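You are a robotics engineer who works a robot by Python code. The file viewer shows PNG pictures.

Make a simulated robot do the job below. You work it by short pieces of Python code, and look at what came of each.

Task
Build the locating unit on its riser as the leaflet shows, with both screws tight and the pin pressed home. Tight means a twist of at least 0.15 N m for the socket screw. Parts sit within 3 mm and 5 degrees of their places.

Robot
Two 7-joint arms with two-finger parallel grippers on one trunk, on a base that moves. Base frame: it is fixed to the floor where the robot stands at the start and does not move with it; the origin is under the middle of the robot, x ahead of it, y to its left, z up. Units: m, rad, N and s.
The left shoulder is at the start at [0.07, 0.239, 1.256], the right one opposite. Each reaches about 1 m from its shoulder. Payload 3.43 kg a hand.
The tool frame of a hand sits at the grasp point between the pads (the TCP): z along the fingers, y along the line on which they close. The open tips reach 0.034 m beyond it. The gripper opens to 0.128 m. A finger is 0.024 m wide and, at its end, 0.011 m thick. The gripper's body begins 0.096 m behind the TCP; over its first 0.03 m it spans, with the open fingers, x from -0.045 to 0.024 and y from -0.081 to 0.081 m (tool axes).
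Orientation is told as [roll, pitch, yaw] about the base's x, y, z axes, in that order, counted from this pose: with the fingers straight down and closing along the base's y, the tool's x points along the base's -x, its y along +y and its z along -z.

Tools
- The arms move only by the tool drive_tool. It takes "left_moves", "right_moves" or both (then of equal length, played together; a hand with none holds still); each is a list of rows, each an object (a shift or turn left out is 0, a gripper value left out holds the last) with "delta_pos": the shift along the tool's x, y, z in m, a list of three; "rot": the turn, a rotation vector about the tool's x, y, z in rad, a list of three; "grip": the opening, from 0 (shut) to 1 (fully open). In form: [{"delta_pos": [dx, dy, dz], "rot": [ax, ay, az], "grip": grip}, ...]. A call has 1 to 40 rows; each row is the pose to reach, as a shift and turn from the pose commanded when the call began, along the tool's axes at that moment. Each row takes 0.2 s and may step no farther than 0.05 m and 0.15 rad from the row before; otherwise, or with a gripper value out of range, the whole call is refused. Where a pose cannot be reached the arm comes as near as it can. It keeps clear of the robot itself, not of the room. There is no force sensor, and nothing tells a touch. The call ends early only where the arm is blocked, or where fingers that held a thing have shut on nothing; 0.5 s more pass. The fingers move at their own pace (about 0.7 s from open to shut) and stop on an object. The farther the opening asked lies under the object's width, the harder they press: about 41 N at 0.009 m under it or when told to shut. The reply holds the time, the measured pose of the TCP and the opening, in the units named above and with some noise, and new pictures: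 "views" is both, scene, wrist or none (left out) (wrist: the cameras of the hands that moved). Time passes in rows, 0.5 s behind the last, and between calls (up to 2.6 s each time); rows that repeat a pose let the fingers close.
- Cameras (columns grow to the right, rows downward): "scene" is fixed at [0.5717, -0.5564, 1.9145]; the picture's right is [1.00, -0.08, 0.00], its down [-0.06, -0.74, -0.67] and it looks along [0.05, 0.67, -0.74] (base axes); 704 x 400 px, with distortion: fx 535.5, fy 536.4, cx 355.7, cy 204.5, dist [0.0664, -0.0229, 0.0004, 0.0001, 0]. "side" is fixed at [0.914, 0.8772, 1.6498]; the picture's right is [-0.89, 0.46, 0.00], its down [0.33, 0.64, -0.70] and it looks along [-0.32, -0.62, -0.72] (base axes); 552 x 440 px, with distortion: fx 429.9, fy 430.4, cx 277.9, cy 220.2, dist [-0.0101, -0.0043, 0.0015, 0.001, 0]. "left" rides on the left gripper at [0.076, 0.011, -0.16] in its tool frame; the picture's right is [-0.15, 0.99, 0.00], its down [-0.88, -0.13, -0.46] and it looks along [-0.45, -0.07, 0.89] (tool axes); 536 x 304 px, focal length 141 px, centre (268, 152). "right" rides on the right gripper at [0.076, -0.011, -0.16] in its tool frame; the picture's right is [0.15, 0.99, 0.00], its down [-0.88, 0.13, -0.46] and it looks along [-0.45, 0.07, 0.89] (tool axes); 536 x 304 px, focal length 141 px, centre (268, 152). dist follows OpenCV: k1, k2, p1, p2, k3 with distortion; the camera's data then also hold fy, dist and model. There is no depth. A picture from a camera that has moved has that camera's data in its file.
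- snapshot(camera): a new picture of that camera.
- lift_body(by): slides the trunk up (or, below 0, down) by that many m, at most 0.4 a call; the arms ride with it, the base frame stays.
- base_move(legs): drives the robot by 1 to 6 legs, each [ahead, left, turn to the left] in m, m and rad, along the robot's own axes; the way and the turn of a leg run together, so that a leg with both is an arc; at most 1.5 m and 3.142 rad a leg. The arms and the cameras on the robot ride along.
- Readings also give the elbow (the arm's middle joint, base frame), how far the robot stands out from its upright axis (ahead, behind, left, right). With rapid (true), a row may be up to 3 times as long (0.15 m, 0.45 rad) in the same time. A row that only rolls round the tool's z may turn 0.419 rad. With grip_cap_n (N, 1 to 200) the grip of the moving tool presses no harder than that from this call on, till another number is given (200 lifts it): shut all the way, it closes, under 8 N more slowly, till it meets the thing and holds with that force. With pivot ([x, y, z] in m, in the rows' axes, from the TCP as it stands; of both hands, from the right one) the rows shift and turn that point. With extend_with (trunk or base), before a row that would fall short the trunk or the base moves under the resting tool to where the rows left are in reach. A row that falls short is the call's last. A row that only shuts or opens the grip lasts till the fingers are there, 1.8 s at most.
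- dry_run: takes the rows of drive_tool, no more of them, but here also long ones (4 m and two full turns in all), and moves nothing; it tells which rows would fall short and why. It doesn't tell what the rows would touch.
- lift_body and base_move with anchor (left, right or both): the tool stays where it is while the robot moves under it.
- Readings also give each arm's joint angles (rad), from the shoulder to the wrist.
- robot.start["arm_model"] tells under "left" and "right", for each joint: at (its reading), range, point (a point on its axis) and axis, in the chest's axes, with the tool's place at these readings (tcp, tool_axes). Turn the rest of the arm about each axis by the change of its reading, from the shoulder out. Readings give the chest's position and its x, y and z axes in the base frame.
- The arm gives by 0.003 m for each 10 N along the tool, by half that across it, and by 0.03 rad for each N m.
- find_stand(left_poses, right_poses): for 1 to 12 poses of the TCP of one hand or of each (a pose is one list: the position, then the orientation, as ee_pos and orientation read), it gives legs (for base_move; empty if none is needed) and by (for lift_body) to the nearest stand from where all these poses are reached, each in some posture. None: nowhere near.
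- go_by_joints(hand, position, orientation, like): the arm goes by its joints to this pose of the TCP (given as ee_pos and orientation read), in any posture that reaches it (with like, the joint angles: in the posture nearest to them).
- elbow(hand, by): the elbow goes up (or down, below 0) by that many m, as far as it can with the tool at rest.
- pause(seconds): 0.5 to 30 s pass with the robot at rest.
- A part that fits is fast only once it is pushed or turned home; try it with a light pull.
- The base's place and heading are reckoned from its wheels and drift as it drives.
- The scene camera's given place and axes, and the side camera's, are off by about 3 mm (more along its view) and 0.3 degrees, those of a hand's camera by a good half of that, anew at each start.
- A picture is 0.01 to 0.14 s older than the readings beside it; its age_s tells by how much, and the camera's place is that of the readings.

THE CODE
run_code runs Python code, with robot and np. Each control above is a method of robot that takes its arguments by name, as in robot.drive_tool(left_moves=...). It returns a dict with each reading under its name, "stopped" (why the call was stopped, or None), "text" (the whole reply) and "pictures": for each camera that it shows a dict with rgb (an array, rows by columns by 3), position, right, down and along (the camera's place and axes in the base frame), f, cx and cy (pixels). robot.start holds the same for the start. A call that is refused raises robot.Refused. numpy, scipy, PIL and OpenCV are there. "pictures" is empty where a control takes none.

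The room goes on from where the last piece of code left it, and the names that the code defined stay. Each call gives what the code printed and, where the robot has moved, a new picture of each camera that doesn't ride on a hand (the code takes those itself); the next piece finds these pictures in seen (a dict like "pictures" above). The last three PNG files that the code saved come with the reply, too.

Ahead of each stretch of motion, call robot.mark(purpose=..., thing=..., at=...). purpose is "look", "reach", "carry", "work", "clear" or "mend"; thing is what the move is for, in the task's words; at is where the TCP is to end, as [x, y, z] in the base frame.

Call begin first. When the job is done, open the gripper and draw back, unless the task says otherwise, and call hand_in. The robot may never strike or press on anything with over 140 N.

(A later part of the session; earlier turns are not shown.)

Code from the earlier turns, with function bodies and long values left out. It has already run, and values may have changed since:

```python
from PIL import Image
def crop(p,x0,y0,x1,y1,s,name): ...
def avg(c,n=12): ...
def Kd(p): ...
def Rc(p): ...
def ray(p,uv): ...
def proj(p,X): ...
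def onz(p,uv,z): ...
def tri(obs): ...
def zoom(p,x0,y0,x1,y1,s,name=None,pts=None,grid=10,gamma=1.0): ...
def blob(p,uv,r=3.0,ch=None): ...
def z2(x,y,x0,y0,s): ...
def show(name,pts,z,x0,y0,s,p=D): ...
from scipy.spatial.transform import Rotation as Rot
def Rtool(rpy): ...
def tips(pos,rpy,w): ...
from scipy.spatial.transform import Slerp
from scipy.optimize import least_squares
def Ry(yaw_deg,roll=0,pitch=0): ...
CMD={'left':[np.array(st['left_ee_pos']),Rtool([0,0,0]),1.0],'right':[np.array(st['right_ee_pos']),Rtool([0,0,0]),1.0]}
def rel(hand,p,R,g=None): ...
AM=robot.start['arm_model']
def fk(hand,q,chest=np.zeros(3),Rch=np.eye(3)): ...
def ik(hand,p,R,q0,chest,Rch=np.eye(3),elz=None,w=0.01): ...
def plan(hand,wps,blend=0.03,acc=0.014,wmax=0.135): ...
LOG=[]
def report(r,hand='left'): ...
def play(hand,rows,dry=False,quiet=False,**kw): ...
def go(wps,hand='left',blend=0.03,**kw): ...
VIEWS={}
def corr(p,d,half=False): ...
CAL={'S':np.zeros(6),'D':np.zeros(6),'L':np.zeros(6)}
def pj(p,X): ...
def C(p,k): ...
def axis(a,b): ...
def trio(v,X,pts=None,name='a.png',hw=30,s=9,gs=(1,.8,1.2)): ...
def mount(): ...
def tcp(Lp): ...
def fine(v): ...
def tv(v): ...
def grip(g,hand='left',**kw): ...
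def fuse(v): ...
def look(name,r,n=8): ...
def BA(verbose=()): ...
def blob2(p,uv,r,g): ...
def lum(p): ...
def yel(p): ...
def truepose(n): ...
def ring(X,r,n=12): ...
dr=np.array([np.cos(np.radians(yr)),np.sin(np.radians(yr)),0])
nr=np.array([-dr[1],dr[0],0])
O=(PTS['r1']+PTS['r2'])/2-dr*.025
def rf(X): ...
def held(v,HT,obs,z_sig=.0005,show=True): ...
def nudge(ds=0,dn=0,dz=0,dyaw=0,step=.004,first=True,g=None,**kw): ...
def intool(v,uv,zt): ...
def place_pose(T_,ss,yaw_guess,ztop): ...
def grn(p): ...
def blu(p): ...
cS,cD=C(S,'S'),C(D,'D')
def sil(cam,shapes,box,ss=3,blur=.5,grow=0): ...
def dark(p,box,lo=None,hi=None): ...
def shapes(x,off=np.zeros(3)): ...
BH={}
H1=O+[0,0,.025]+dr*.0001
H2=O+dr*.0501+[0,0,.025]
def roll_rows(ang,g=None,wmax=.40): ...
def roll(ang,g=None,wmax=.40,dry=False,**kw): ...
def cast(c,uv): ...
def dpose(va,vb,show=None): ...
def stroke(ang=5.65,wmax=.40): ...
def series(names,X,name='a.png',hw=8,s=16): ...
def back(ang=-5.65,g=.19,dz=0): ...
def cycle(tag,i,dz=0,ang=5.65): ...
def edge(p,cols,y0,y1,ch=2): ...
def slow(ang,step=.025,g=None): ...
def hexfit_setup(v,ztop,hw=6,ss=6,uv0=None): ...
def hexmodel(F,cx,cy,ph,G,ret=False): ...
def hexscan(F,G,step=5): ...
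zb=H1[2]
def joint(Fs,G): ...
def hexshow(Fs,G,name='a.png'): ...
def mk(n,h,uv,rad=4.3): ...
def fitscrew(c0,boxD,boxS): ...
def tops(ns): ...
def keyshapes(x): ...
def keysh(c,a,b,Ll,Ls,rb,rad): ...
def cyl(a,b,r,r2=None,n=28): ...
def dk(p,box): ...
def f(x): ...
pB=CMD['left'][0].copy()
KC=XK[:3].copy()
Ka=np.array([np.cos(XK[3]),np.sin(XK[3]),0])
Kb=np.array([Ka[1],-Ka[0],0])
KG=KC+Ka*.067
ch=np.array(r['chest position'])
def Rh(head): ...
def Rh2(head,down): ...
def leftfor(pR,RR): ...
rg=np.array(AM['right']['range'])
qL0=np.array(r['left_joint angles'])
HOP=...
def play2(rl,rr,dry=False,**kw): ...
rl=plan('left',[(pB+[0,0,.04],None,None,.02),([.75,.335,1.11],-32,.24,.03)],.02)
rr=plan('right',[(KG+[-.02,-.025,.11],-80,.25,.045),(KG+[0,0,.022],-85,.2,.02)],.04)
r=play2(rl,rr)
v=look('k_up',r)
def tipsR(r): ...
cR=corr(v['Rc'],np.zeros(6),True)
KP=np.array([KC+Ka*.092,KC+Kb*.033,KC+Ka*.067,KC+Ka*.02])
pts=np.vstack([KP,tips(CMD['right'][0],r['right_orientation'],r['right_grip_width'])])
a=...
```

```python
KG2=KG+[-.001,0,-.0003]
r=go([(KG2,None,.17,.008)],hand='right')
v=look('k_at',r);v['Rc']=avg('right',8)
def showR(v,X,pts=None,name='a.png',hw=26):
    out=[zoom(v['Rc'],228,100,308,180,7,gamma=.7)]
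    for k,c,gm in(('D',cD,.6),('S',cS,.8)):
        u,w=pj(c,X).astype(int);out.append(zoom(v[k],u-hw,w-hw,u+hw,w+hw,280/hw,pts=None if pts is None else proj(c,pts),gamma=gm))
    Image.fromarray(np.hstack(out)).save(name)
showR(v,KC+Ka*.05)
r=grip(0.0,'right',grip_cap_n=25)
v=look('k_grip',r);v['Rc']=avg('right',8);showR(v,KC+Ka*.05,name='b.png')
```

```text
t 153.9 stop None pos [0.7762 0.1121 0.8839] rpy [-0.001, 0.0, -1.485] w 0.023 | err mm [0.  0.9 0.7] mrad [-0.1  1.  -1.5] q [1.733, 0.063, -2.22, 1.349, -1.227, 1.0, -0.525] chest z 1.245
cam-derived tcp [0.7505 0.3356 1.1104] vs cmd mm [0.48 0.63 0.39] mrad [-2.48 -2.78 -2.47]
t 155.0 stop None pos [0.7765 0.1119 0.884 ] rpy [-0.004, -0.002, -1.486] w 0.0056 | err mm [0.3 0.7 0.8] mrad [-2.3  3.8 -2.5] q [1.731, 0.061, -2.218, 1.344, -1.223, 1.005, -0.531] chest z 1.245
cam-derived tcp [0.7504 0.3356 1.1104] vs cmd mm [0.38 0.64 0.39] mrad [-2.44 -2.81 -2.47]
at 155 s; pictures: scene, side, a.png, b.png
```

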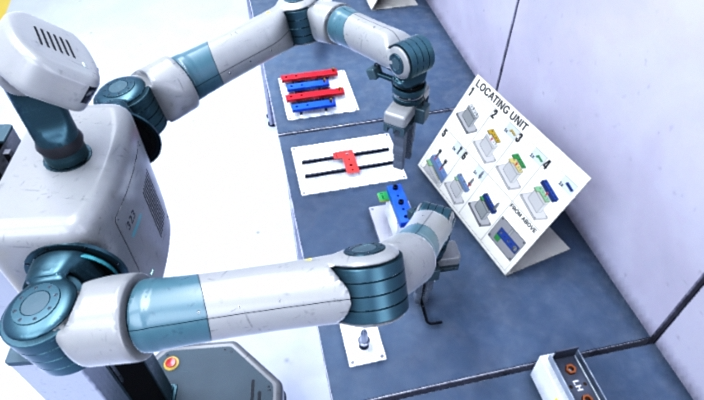

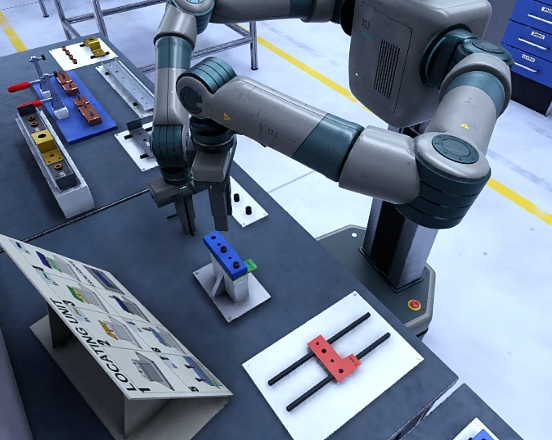

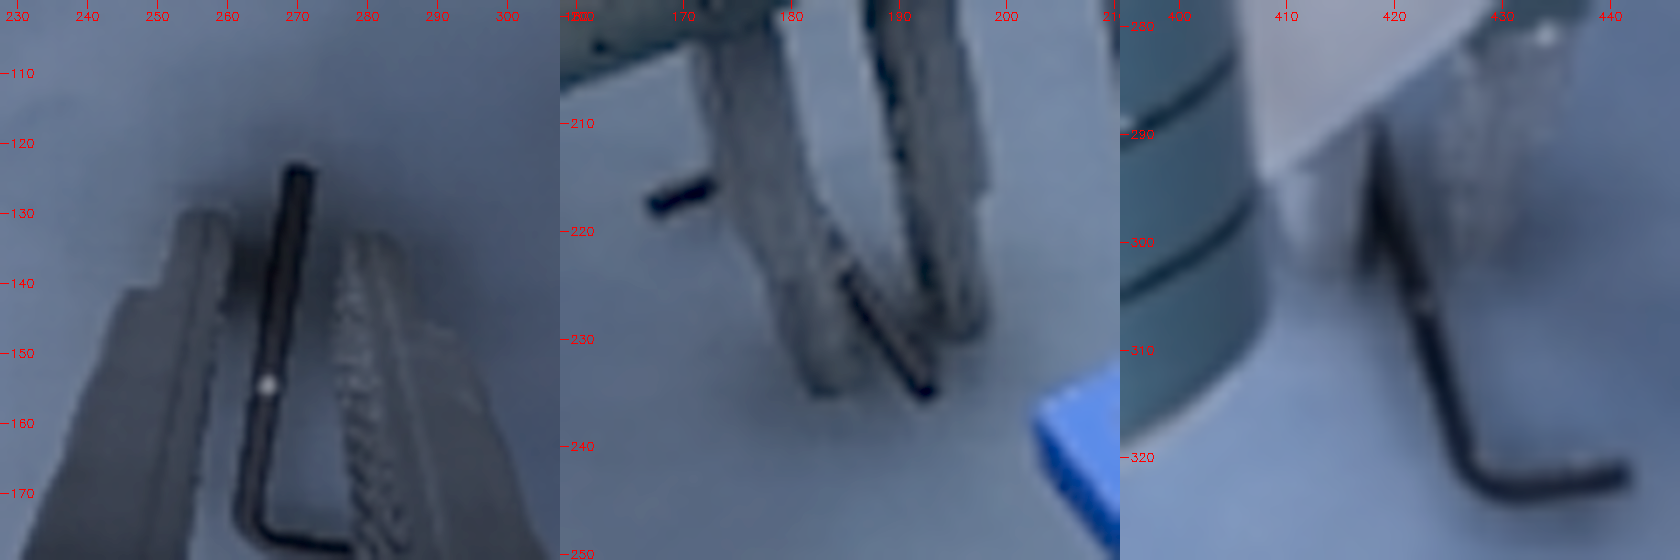

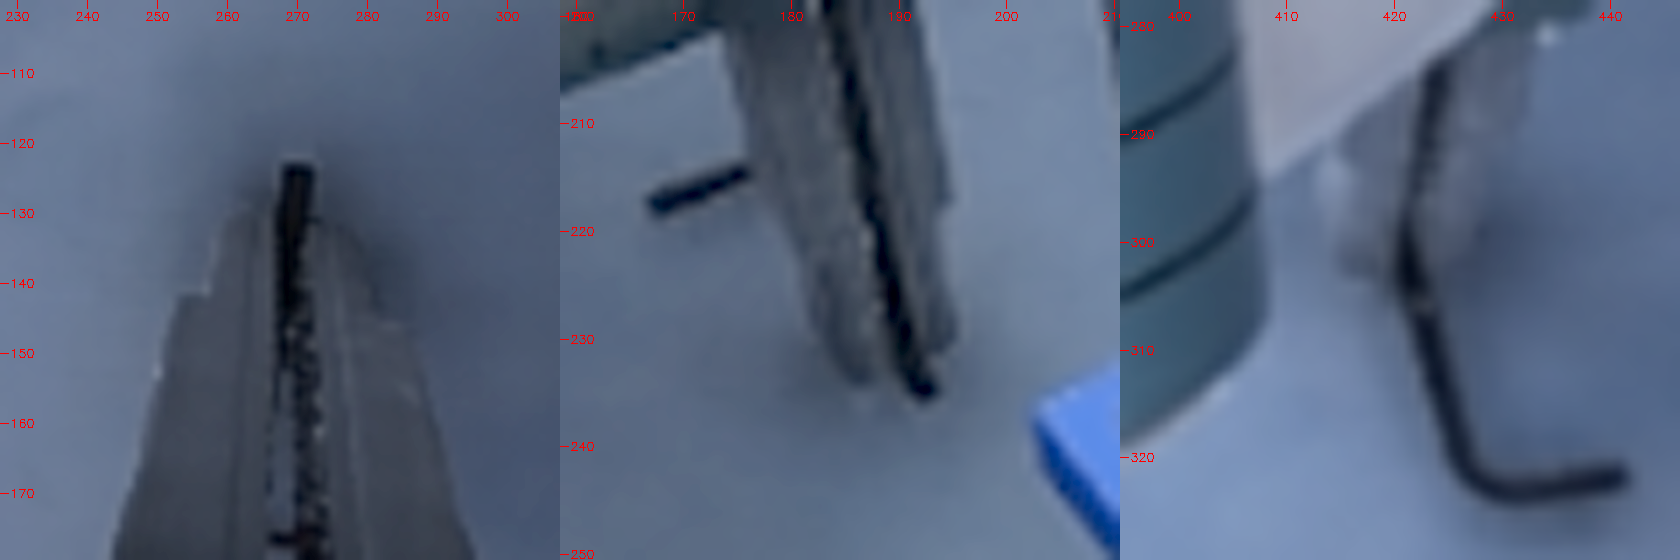

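```python
RHO=Rh2(48,35);PHO=np.array([.75,.14,1.03])-RHO[:,2]*.0315
pl,Rl=leftfor(PHO,RHO)
Rmid=Slerp([0,1],Rot.from_matrix([Ry(-85),RHO]))(.1).as_matrix()
rr=plan('right',[(KG2+[0,0,.045],Rmid,None,.015),(PHO,RHO,None,.04)],.02)
rl=plan('left',[(pl-Rl[:,2]*.058,Rl,.22,.03)])
rl=[tuple(CMD['left'])]*(len(rr)-len(rl)+1)+rl
r=play2(rl,rr,dry=True);assert 'every row' in r['text']
robot.mark(purpose='carry',thing='hex key',at=PHO.tolist())
r=play2(rl,rr)
v=look('k_ho',r);v['Rc']=avg('right',8)
a_=RHO[:,0];b_=RHO[:,1];cor=PHO+RHO[:,2]*.0315-a_*.067
KP=np.array([cor,cor+a_*.092,cor+b_*.033,cor+a_*.03])
showR(v,cor+a_*.03,KP,hw=40)
zoom(v['L'],200,60,340,190,7,'b.png',pts=proj(C(v['L'],'L'),KP),gamma=.7)
```

```text
23 rows every row is in reach
t 160.7 stop None pos [0.7964 0.191  1.1285] rpy [-0.611, 0.002, -0.73] w 0.0299 | err mm [ 0.3 -0.2  0.2] mrad [1.2 1.6 3. ] q [1.587, 0.379, -1.339, 1.061, 2.087, -1.777, 0.075] chest z 1.2438
t 160.7 stop None pos [0.7334 0.1209 1.0495] rpy [0.002, -0.958, 0.831] w 0.0057 | err mm [0.7 0.1 1.4] mrad [-0.7  2.1 -5.1] q [1.752, 0.56, -1.976, 2.162, -2.639, 0.709, -1.761] chest z 1.2438
cam-derived tcp [0.7966 0.1912 1.1276] vs cmd mm [ 0.51  0.03 -0.67] mrad [1.12 0.59 3.08]
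at 161 s; pictures: scene, side, a.png, b.png
```

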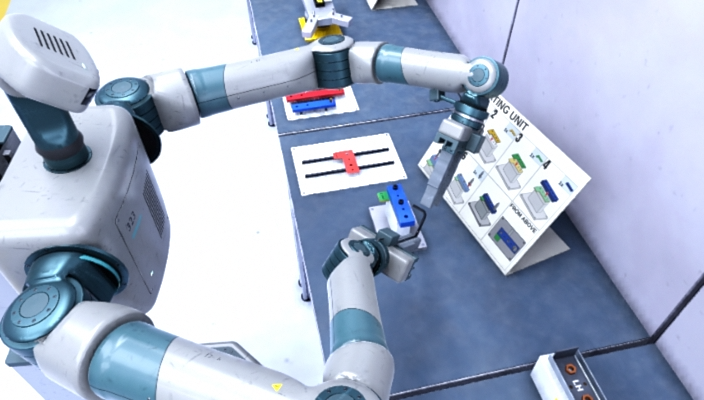

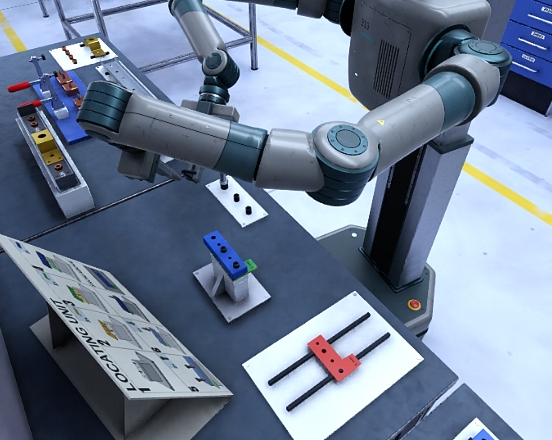

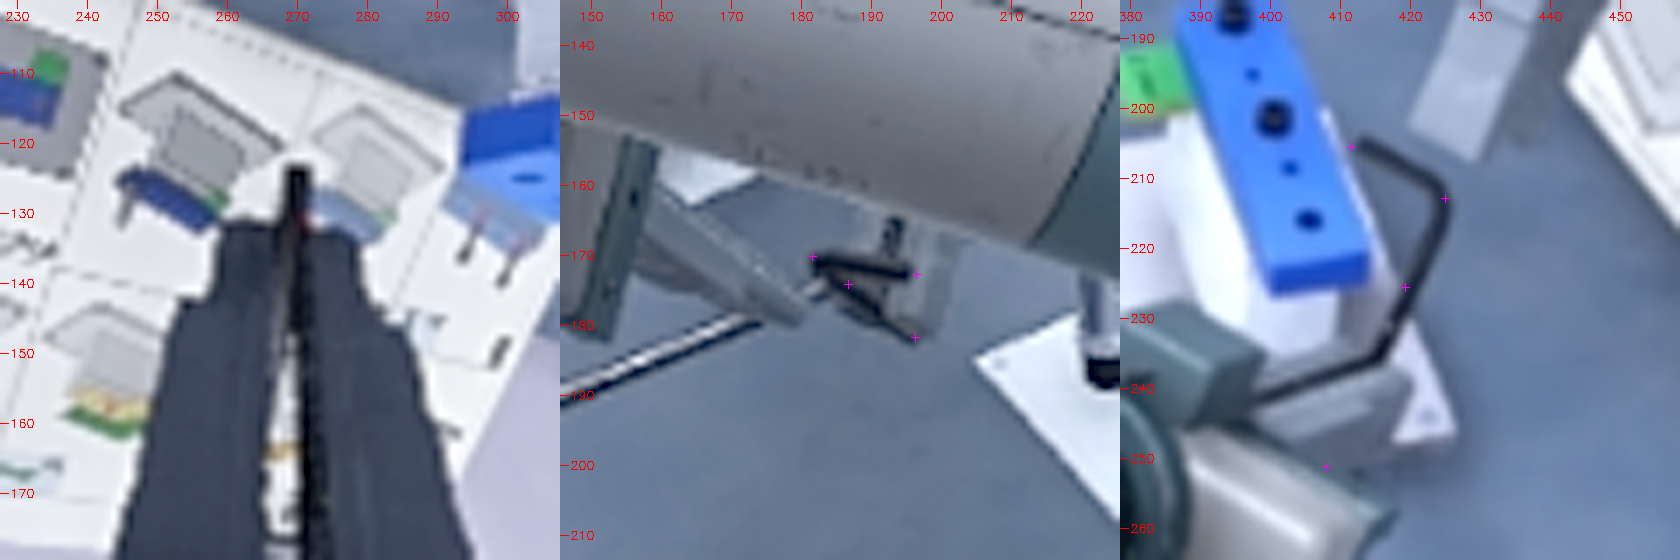

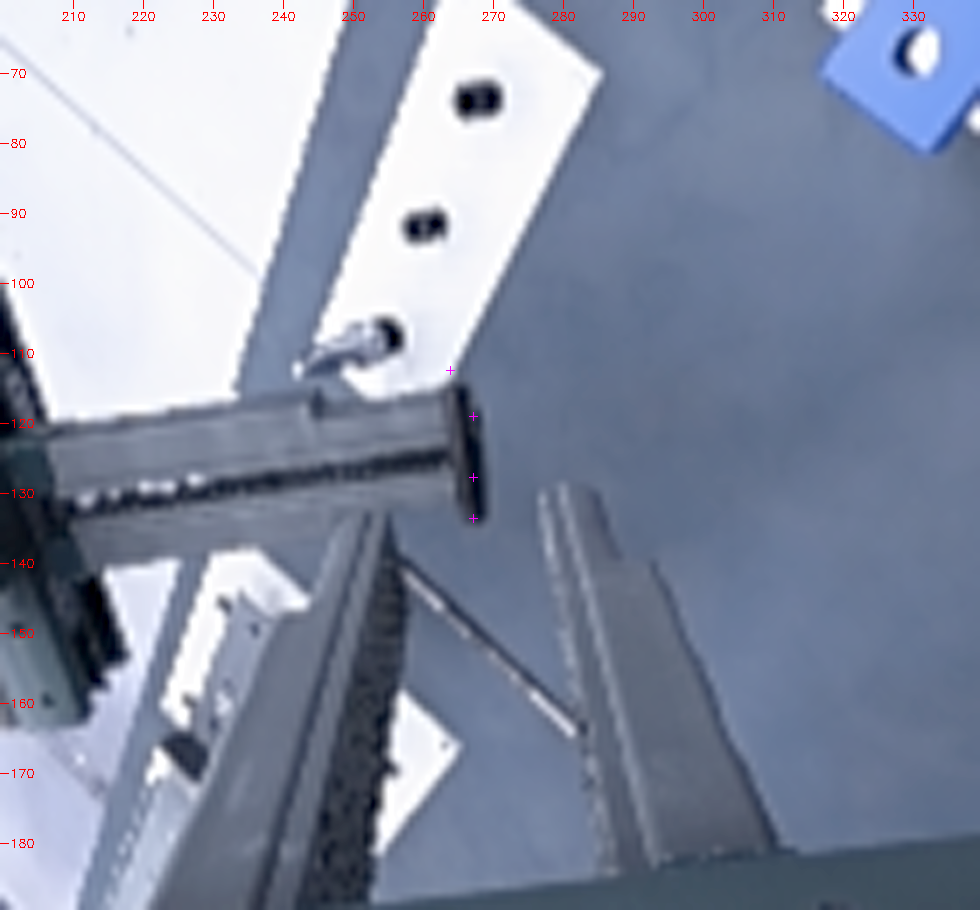

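```python
pl2=pl-b_*.0014+Rl[:,1]*.0002
robot.mark(purpose='reach',thing='hex key',at=pl2.tolist())
r=go([(pl2,Rl,.17,.018)])
v=look('k_ho2',r);v['Rc']=avg('right',8)
p,R=tcp(v['L']);KT=np.array([[0,0,-.005],[0,0,.087],[.033,0,-.005],[0,0,.045]])
trio(v,p+R@[0,0,.02],p+KT@R.T,hw=28,s=9.5,gs=(.7,.6,.8))
```

```text
t 162.2 stop None pos [0.7743 0.1646 1.0817] rpy [-0.611, 0.003, -0.731] w 0.0228 | err mm [-0.6 -1.   1. ] mrad [1.9 2.3 2. ] q [1.518, 0.394, -1.365, 1.19, 2.066, -1.667, 0.131] chest z 1.2436
cam-derived tcp [0.7736 0.1647 1.0809] vs cmd mm [-1.36 -0.92  0.2 ] mrad [0.91 2.97 0.02]
at 162 s; pictures: scene, side, a.png
```

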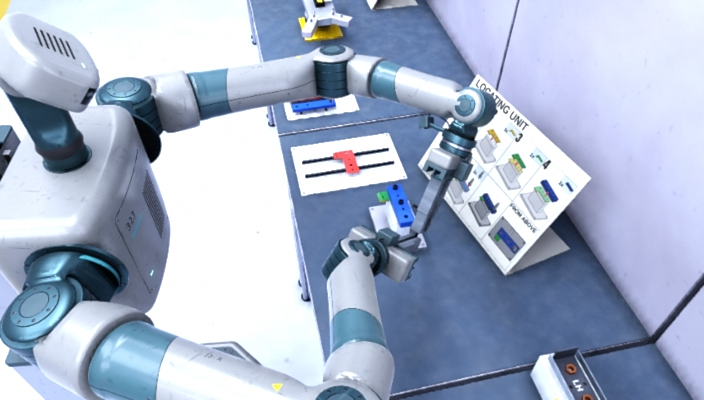

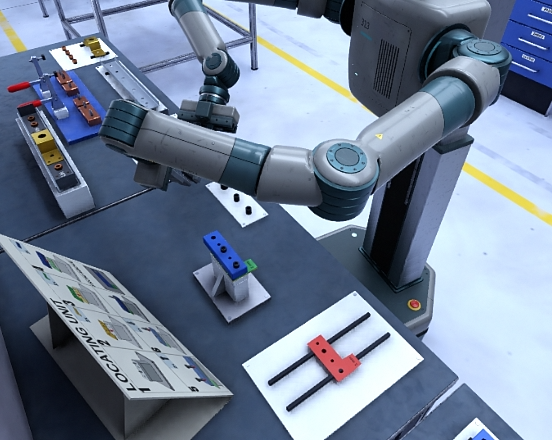

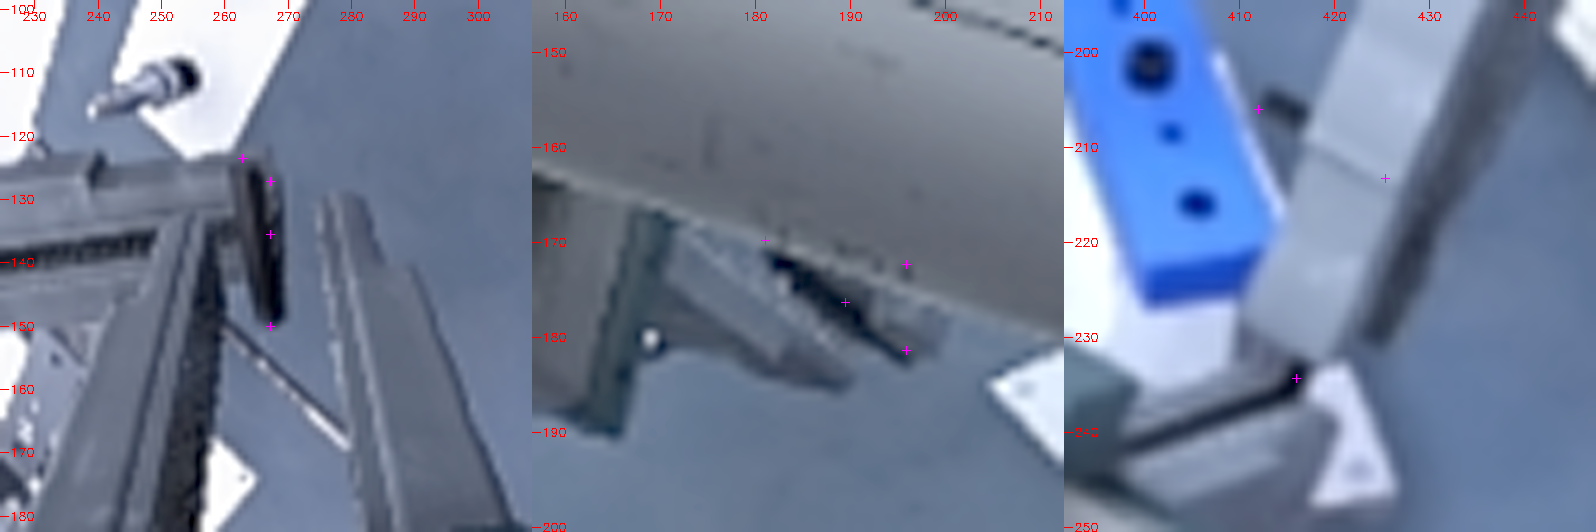

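```python
r=grip(0.0)
assert 0.003<r['left_grip_width']<0.008
v=look('k_both',r);HO_L=(CMD['left'][0].copy(),CMD['left'][1].copy());v['Rc']=avg('right',8)
robot.mark(purpose='clear',thing='hex key',at=PHO.tolist())
r=grip(0.2,'right')
v=look('k_left',r);v['Rc']=avg('right',8);p,R=tcp(v['L'])
trio(v,p+R@[0,0,.02],p+KT@R.T,hw=28,s=9.5,gs=(.7,.6,.8))
zoom(v['Rc'],208,90,328,190,8,'b.png',gamma=.7)
# head centres and height
vk=VIEWS['k_up'];HD={}
for nm,Hc in(('A',H1),('B',H2)):
    data=[]
    for c,k in((cD,'D'),(cS,'S')):
        u,w=pj(c,Hc+[0,0,.003]).round().astype(int);box=(u-4,w-4,u+5,w+5);g=vk[k]['f32'][box[1]:box[3],box[0]:box[2]];g=g[...,2]-g[...,0]*.8
        data.append((c,np.clip((np.percentile(g,75)-g)/(np.percentile(g,75)-np.percentile(g,15)),0,1),box))
    if nm=='A': data=data[:1]
    s=least_squares(lambda x:np.r_[np.concatenate([(sil(c,[cyl([x[0],x[1],zb],[x[0],x[1],zb+x[2]],x[3])],b)-d).ravel() for c,d,b in data]),(x[2]-.0065)*200],[Hc[0],Hc[1],.0065,.006],x_scale=.001)
    print(nm,rf([s.x[0],s.x[1],zb]),(s.x[2:]*1e3).round(2))
G=np.array([7.2,4.3,6.3,5,.65,2.2])
for nm,Hc,ns in(('A',H1,['sA_o5','sB_o5','sB_5','k_up','sB_o1','sB_o2','sB_o3','sB_o4']),('B',H2,['sB_o5','k_up'])):
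    tot=0
    for n in ns:
        c=C(VIEWS[n]['L'],'L');u0=pj(c,Hc+[0,0,.0033]);g=np.clip(VIEWS[n]['L']['f32'][...,2]-.8*VIEWS[n]['L']['f32'][...,0],1,None)
        uv=blob2(VIEWS[n]['L'],u0,6,g);uv=(uv if np.linalg.norm(uv-u0)<1.2 else u0)+pj(c,Hc+[0,0,.0066])-u0
        F=mk(n,6.6,uv,5.2);o=hexscan(F,G);e=np.log(o[:,0]/o[:,0].min());tot=tot+e;print(nm,n,F['ph'],(e*100).round(0))
    print('total',nm,(tot*100).round(0))
```

```text
t 162.7 stop None pos [0.7748 0.1646 1.0817] rpy [-0.612, 0.005, -0.731] w 0.0058 | err mm [-0.1 -1.   1. ] mrad [2.5 4.5 2. ] q [1.518, 0.393, -1.367, 1.187, 2.066, -1.669, 0.129] chest z 1.2437
cam-derived tcp [0.7746 0.1648 1.081 ] vs cmd mm [-0.34 -0.84  0.31] mrad [0.78 2.36 0.37]
t 163.4 stop None pos [0.733  0.1208 1.0496] rpy [0.004, -0.961, 0.837] w 0.0254 | err mm [ 0.3 -0.   1.5] mrad [2.3 1.  2.5] q [1.754, 0.564, -1.979, 2.161, -2.637, 0.698, -1.768] chest z 1.2437
cam-derived tcp [0.775  0.1645 1.0804] vs cmd mm [ 0.09 -1.06 -0.27] mrad [0.79 4.09 2.32]
A [-0.35  0.14 25.  ] [7.23 6.  ]
B [49.9   0.39 25.  ] [7.26 6.04]
A sA_o5 5 [0. 0. 1. 1. 2. 3. 4. 5. 5. 4. 3. 1.]
A sB_o5 35 [8. 7. 7. 6. 6. 6. 1. 0. 0. 1. 2. 2.]
A sB_5 0 [ 0.  1.  3.  7. 11. 13. 15. 15. 13. 10.  5.  1.]
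A k_up 50 [1. 2. 2. 2. 2. 2. 2. 2. 2. 0. 0. 1.]
A sB_o1 45 [1. 2. 1. 1. 1. 1. 1. 1. 1. 0. 1. 1.]
A sB_o2 30 [1. 1. 1. 0. 0. 0. 0. 0. 1. 1. 1. 2.]
A sB_o3 20 [2. 1. 1. 0. 0. 0. 0. 1. 2. 2. 2. 2.]
A sB_o4 15 [1. 1. 0. 0. 0. 1. 2. 1. 2. 2. 2. 1.]
total A [15. 15. 16. 18. 22. 26. 25. 25. 25. 20. 16. 12.]
B sB_o5 50 [1. 1. 2. 2. 3. 2. 2. 1. 1. 0. 0. 1.]
B k_up 20 [0. 0. 0. 0. 0. 0. 1. 1. 1. 1. 1. 1.]
total B [1. 1. 2. 3. 3. 3. 3. 2. 1. 1. 1. 1.]
at 163 s; pictures: scene, side, a.png, b.png
```

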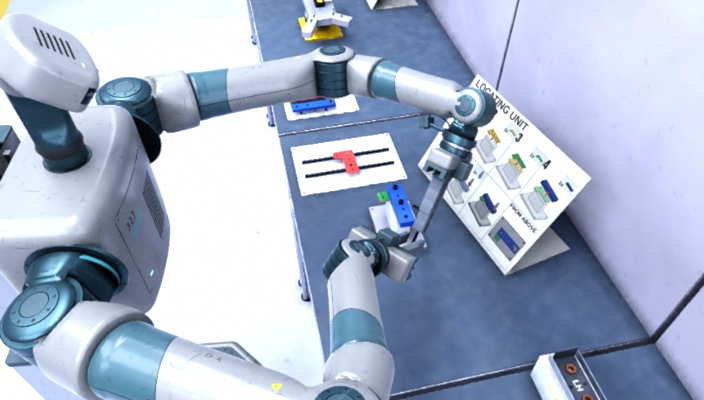

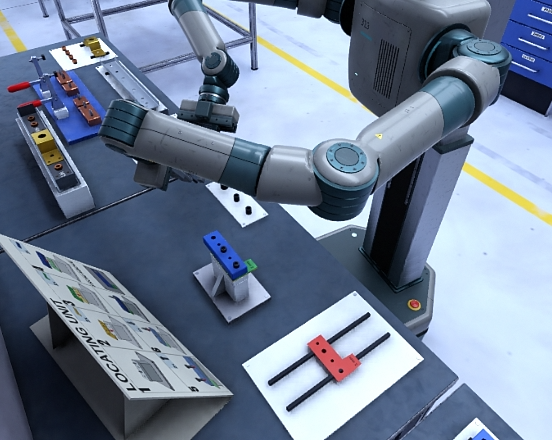

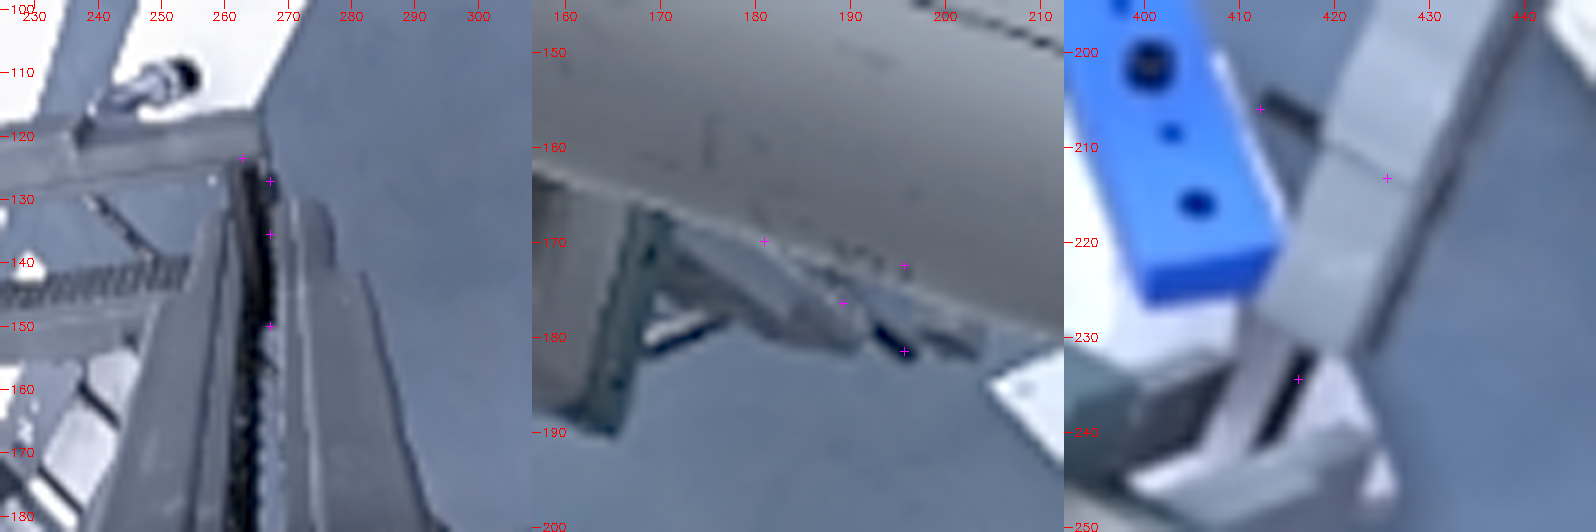

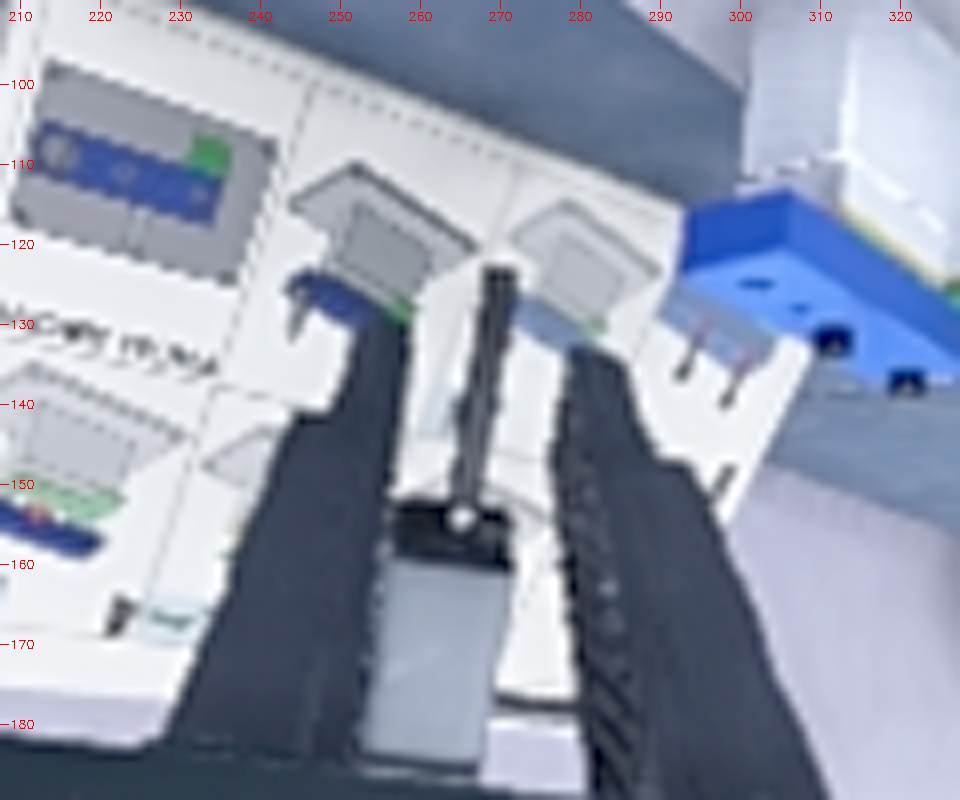

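```python
p,R,_=CMD['left'];SB_=O+dr*.050+nr*.0002;SA_=O+dr*-.0001+nr*.0001
tgt=np.r_[SB_[:2],1.066]
robot.mark(purpose='carry',thing='hex key',at=[tgt[0],tgt[1],1.056])
Rt=Ry(-20);sl=Slerp([0,1],Rot.from_matrix([R,Rt]))
rows=plan('left',[(p+RHO[:,2]*.022-a_*.012,sl(.03).as_matrix(),None,.012),(tgt+[0,-.004,.022],Rt,None,.03),(tgt,Rt,None,.008)],.012)
r=play('left',rows,dry=True);assert 'every row' in r['text']
r=play('left',rows)
def look3(n,r,k=12):
    v=look(n,r,k);v['Rc']=avg('right',k);return v
v=look3('kB_hov',r);p,R=tcp(v['L'])
CAL['R']=np.zeros(6)
def quad(v,X,pts=None,name='a.png',hw=16,s=12,gs=(.6,.6,.8,.7)):
    out=[]
    for k,gm in zip(['L','D','S','Rc'],gs):
        c=corr(v[k],CAL[k[0]],k in('L','Rc'));u,w=pj(c,X).round().astype(int)
        out.append(zoom(v[k],u-hw,w-hw-4,u+hw,w+hw+4,s,pts=None if pts is None else proj(c,pts),gamma=gm))
    Image.fromarray(np.hstack(out)).save(name)
pts=np.vstack([p+KT[[1,3]]@R.T,np.r_[SB_[:2],.972]])
quad(v,np.r_[SB_[:2],.985],pts);quad(v,np.r_[SB_[:2],.985],name='b.png')
```

```text
12 rows every row is in reach
t 166.3 stop None pos [0.7518 0.3107 1.0658] rpy [-0.002, 0.0, -0.353] w 0.0058 | err mm [ 0.3  0.8 -0.2] mrad [-1.9  0.7 -3.9] q [1.665, 0.67, -1.553, 1.703, 1.653, -1.634, 0.684] chest z 1.2456
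cam-derived tcp [0.7506 0.309  1.0668] vs cmd mm [-0.89 -0.93  0.84] mrad [-2.63  0.86 -6.07]
at 166 s; pictures: scene, side, a.png, b.png
```

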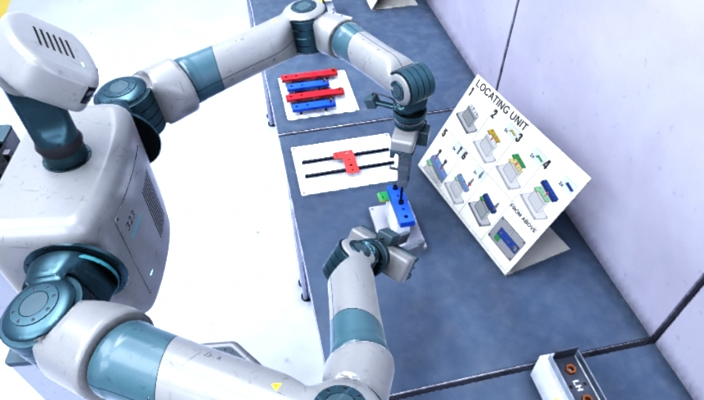

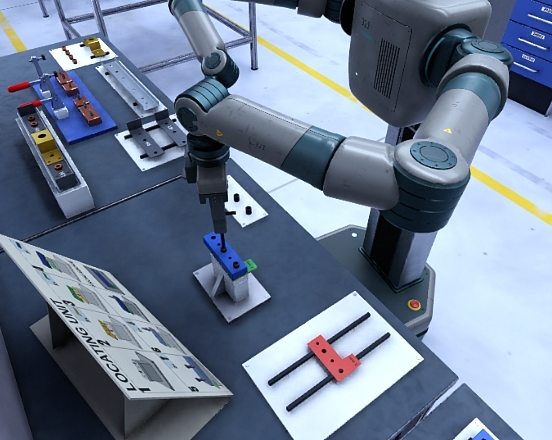

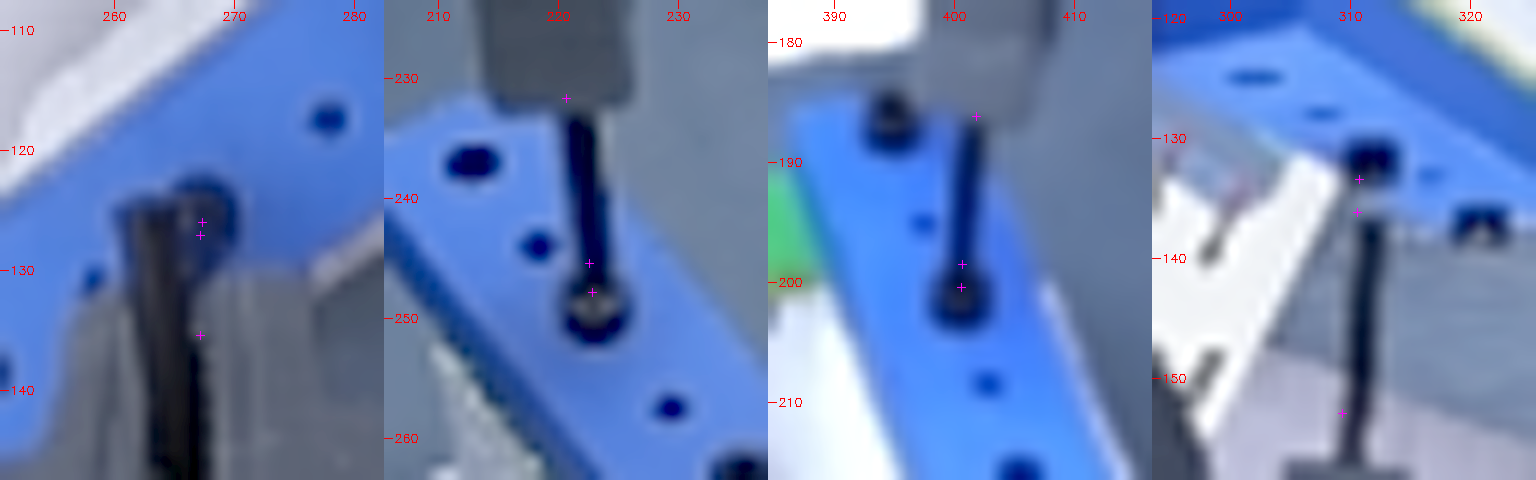

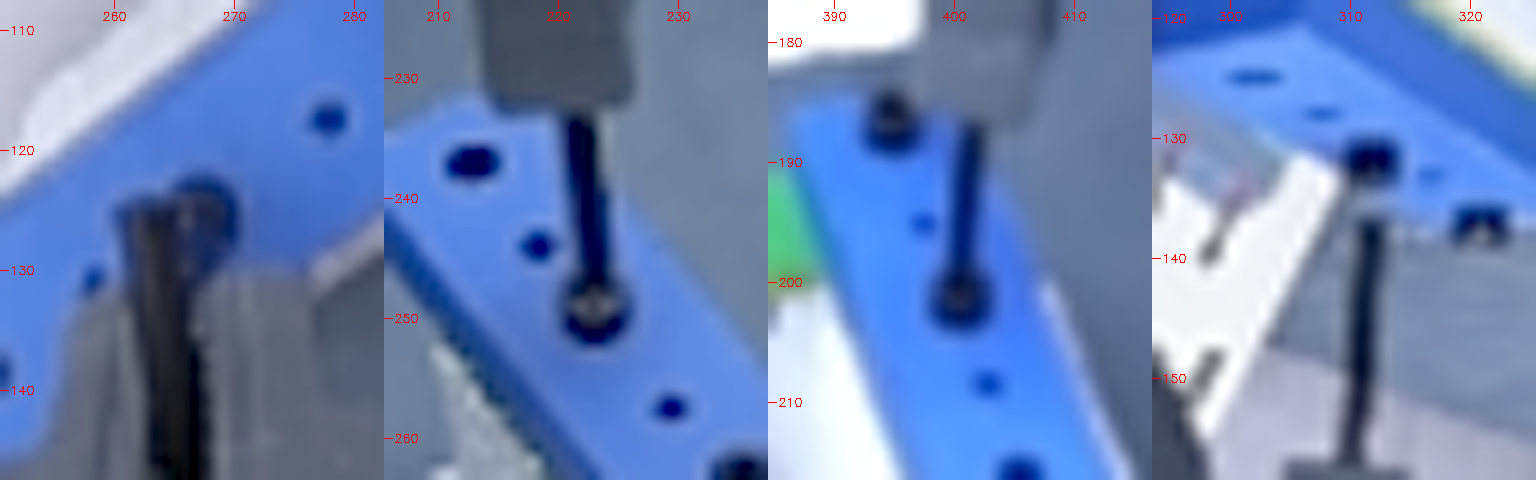

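```python
def rowcent(g,y,u,hw):
    xs=np.arange(-hw-1.6,hw+1.61,.05)
    from scipy.interpolate import CubicSpline
    x0=int(round(u));f=CubicSpline(np.arange(x0-10,x0+11),g[y,x0-10:x0+11])
    for it in range(4):
        pr=f(u+xs);bl=pr[:12].mean();br=pr[-12:].mean();lo=pr[abs(xs)<hw].min()
        e=np.where(xs<0,(bl-pr)/(bl-lo),(br-pr)/(br-lo));L_=e[xs<0].sum()*.05;R_=e[xs>=0].sum()*.05;u=u+np.clip((R_-L_)/2,-.7,.7)
    return u
def keyoff(v,Sx,ztip,ref=None,cams=('D','S','Rc'),verbose=True):
    """offset of the key's line from the screw axis (mm) across each camera's view"""
    p,R=tcp(v['L']);A=[];B=[];W=[]
    for k in cams:
        c=corr(v[k],CAL[k[0]],k=='Rc');g=v[k]['f32'][...,2]
        vr=ref or v;src_=VIEWS['k_up'] if k!='Rc' else vr;gr=src_[k]['f32'][...,2]
        uh=pj(c,np.r_[Sx[:2],zb+.0035])
        if k=='Rc': d0=blob2(v[k],uh+[.8,0],3.8,gr+20)-uh
        else: d0=np.zeros(2)
        zs=np.linspace(max(ztip,.972)+(.004 if k=='Rc' else .010),ztip+(.045 if k=='Rc' else .033),30);uv=proj(c,np.c_[np.tile(Sx[:2],(30,1)),zs])+d0
        o=np.argsort(uv[:,1]);out=[]
        for y in range(int(np.ceil(uv[:,1].min())),int(uv[:,1].max())+1):
            u=np.interp(y,uv[o,1],uv[o,0]);out.append((np.interp(y,uv[o,1],zs[o]),rowcent(g,y,u,1.5)-u))
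        out=np.array(out);X=np.r_[Sx[:2],zs.mean()];sl_=np.polyfit(uv[:,1],uv[:,0],1)[0]
        J=np.array([(lambda d:d[0]-sl_*d[1])(pj(c,X+e)-pj(c,X)) for e in([.001,0,0],[0,.001,0])]);n=np.linalg.norm(J)
        co=np.polyfit((out[:,0]-ztip)*1e3,out[:,1]/n,1);m=np.median(out[:,1])/n
        if verbose: print(k,'dir',(J/n).round(2),'mean off',round(m,2),'at tip',co[1].round(2),'tilt mrad',(co[0]*1e3).round(0),'d0',d0.round(2),(out[:,1]/n).round(1))
        A.append(J/n);B.append(m)
    x=np.linalg.lstsq(np.array(A),np.array(B),rcond=None)[0];print('key offset xy mm',x.round(2));return x
x=keyoff(v,SB_,.980)
cL=C(v['L'],'L')
for k,rr in(('4',3),):
    u0=pj(cL,O+dr*.0253+[0,0,.025]);uv=blob2(v['L'],u0,rr,blu(v['L']));print('L dowel hole',uv-u0,'-> hand xy minus screw',((p+R@[0,0,.087]-(onz(cL,uv,zb)-O-dr*.0253)-SB_)[:2]*1e3).round(2))
u0=pj(cL,np.r_[SA_[:2],zb+.0035]);uv=blob2(v['L'],u0,5,np.clip(v['L']['f32'][...,2]-.8*v['L']['f32'][...,0],1,None));print('L head A',uv-u0,((p+R@[0,0,.087]-(onz(cL,uv,zb+.0035)-SA_)-SB_)[:2]*1e3).round(2))
```

```text
D dir [-0.96  0.28] mean off 1.21 at tip 1.05 tilt mrad 8.0 d0 [0. 0.] [1.4 1.2 1.1 1.1 1.2 1.3 1.2 1.1]
S dir [ 0.98 -0.2 ] mean off -0.72 at tip -0.56 tilt mrad -8.0 d0 [0. 0.] [-0.5 -0.7 -1.  -1.1 -0.9 -0.6 -0.3]
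Rc dir [-0.93  0.36] mean off 1.49 at tip 1.51 tilt mrad -2.0 d0 [0.61 0.37] [1.8 1.9 1.7 1.2 1.  1.1 1.3 1.4 1.4 1.6 1.4 1.7 1.7 1.6 1.5 1.1]
key offset xy mm [0.18 4.71]
L dowel hole [-0.23886804  0.49863702] -> hand xy minus screw [-0.83  0.58]
L head A [-0.2462345   0.45491927] [-0.72  0.49]
at 166 s; pictures: none, as the robot has not moved
```

```python
def Loff(v,Sx,feat=('4','A')):
    cL=C(v['L'],'L');p,R=tcp(v['L']);out=[]
    for f_ in feat:
        if f_ in 'AB':
            X=np.r_[(SA_ if f_=='A' else SB_)[:2],zb+.0035];uv=blob2(v['L'],pj(cL,X),5,np.clip(v['L']['f32'][...,2]-.8*v['L']['f32'][...,0],1,None))
        else:
            X=np.r_[BH[f_][:2],zb];uv=blob2(v['L'],pj(cL,X),3,blu(v['L']))
        d=(p+R@[0,-.0003,.087]-(onz(cL,uv,X[2])-X)-Sx)*1e3;d[2]=0;out.append((R.T@d)[:2])
    print('L: tool axis offset along tool x,y',np.round(out,2).tolist());return np.mean(out,0)
p,R,_=CMD['left'];q=p+R@[-.00115,0,0]
r=play('left',[(q+[0,0,-z*1e-3],R,0.0) for z in (2.5,5,6.5)])
v=look3('kB_hov2',r);x=keyoff(v,SB_,.974);Loff(v,SB_);dpose(VIEWS['kB_hov'],v)
quad(v,np.r_[SB_[:2],.982])
```

```text
t 167.5 stop None pos [0.7522 0.3082 1.0586] rpy [-0.002, 0.0, -0.353] w 0.0058 | err mm [-0.4 -1.3 -0.9] mrad [-1.9  0.7 -3.9] q [1.674, 0.668, -1.58, 1.702, 1.655, -1.611, 0.681] chest z 1.2448
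cam-derived tcp [0.7521 0.3091 1.0587] vs cmd mm [-0.41 -0.41 -0.83] mrad [-0.62  0.85 -4.39]
D dir [-0.96  0.28] mean off -0.13 at tip 0.38 tilt mrad -20.0 d0 [0. 0.] [-0.2 -0.1 -0.  -0.1 -0.2 -0.2  0.1  0.5]
S dir [ 0.98 -0.2 ] mean off 0.55 at tip 0.41 tilt mrad 8.0 d0 [0. 0.] [0.8 0.6 0.4 0.5 0.7 0.6 0.4]
Rc dir [-0.93  0.36] mean off 0.43 at tip 0.71 tilt mrad -13.0 d0 [0.39 1.38] [ 0.4  0.4  0.4  0.5  0.7  0.6  0.7  0.8  0.7  0.5  0.1 -0.1  0.   0.1
  0.1  0.2]
key offset xy mm [1.74 5.64]
L: tool axis offset along tool x,y [[-0.55, -0.12], [-0.67, 0.03]]
dpose mm [ 1.21 -0.43 -6.67] mrad [-0.08 -1.11 -0.34] n 149 sig px 0.072 sd z,yaw [0.03 0.1 ]
at 167 s; pictures: scene, side, a.png
```

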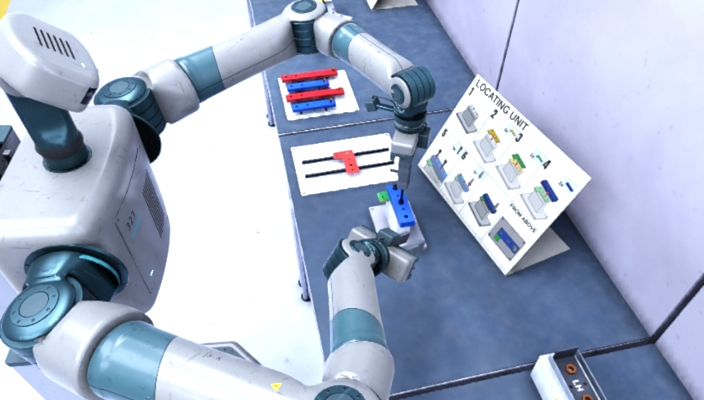

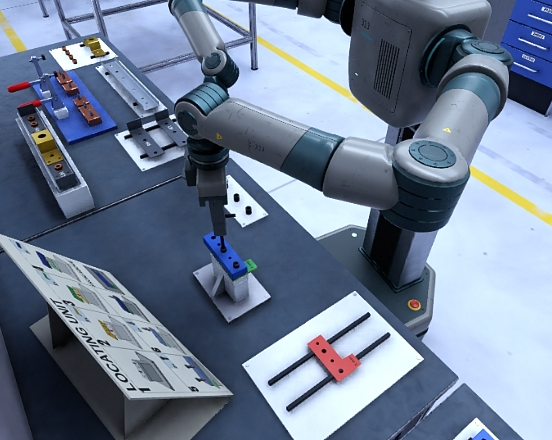

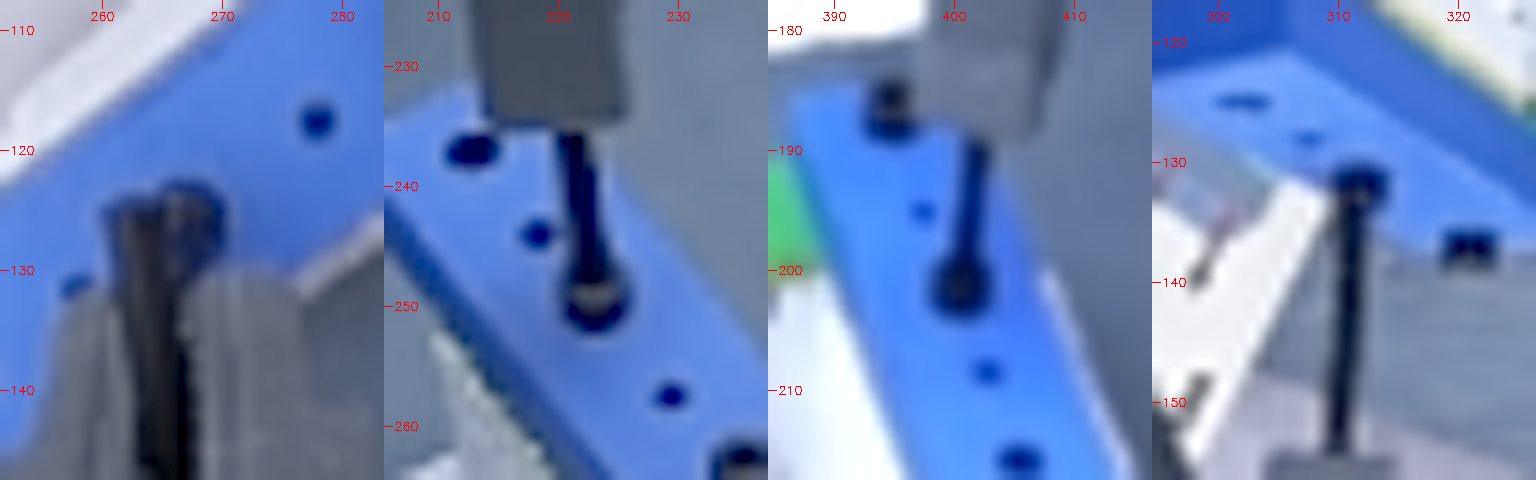

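```python
robot.mark(purpose='work',thing='second socket screw, with the hex key',at=[SB_[0],SB_[1],1.054])
p,R,_=CMD['left'];q=p+R@[.0001,0,0]
r=play('left',[(q+[0,0,-z*1e-3],R,0.0) for z in (1.5,3,4.5,5.8)])
v=look3('kB_d1',r);x=keyoff(v,SB_,.972);Loff(v,SB_);dpose(VIEWS['kB_hov2'],v)
quad(v,np.r_[SB_[:2],.982])
```

```text
t 168.3 stop None pos [0.7518 0.3106 1.0583] rpy [-0.003, -0.002, -0.353] w 0.0058 | err mm [-0.7  1.   4.6] mrad [-3.5 -0.8 -3.9] q [1.67, 0.67, -1.581, 1.702, 1.653, -1.607, 0.679] chest z 1.2441
cam-derived tcp [0.7516 0.3102 1.0577] vs cmd mm [-0.83  0.62  4.05] mrad [-2.52 -0.79 -6.42]
D dir [-0.96  0.28] mean off 0.68 at tip 1.2 tilt mrad -24.0 d0 [0. 0.] [0.7 0.5 0.5 0.5 0.7 0.9 1. ]
S dir [ 0.98 -0.2 ] mean off -0.19 at tip 0.34 tilt mrad -23.0 d0 [0. 0.] [-0.2 -0.5 -0.4 -0.3  0.1  0.1 -0. ]
Rc dir [-0.93  0.36] mean off 0.91 at tip 1.03 tilt mrad -3.0 d0 [0.52 1.19] [0.8 1.1 0.8 0.8 0.9 0.9 1.  1.2 1.1 1.3 1.4 1.2 0.6 0.8 0.6 0.5]
key offset xy mm [0.62 4.25]
L: tool axis offset along tool x,y [[-0.35, 0.12], [-0.13, 0.36]]
dpose mm [-0.77  0.51 -1.04] mrad [-1.   -0.46 -0.13] n 152 sig px 0.067 sd z,yaw [0.03 0.1 ]
at 168 s; pictures: scene, side, a.png
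```

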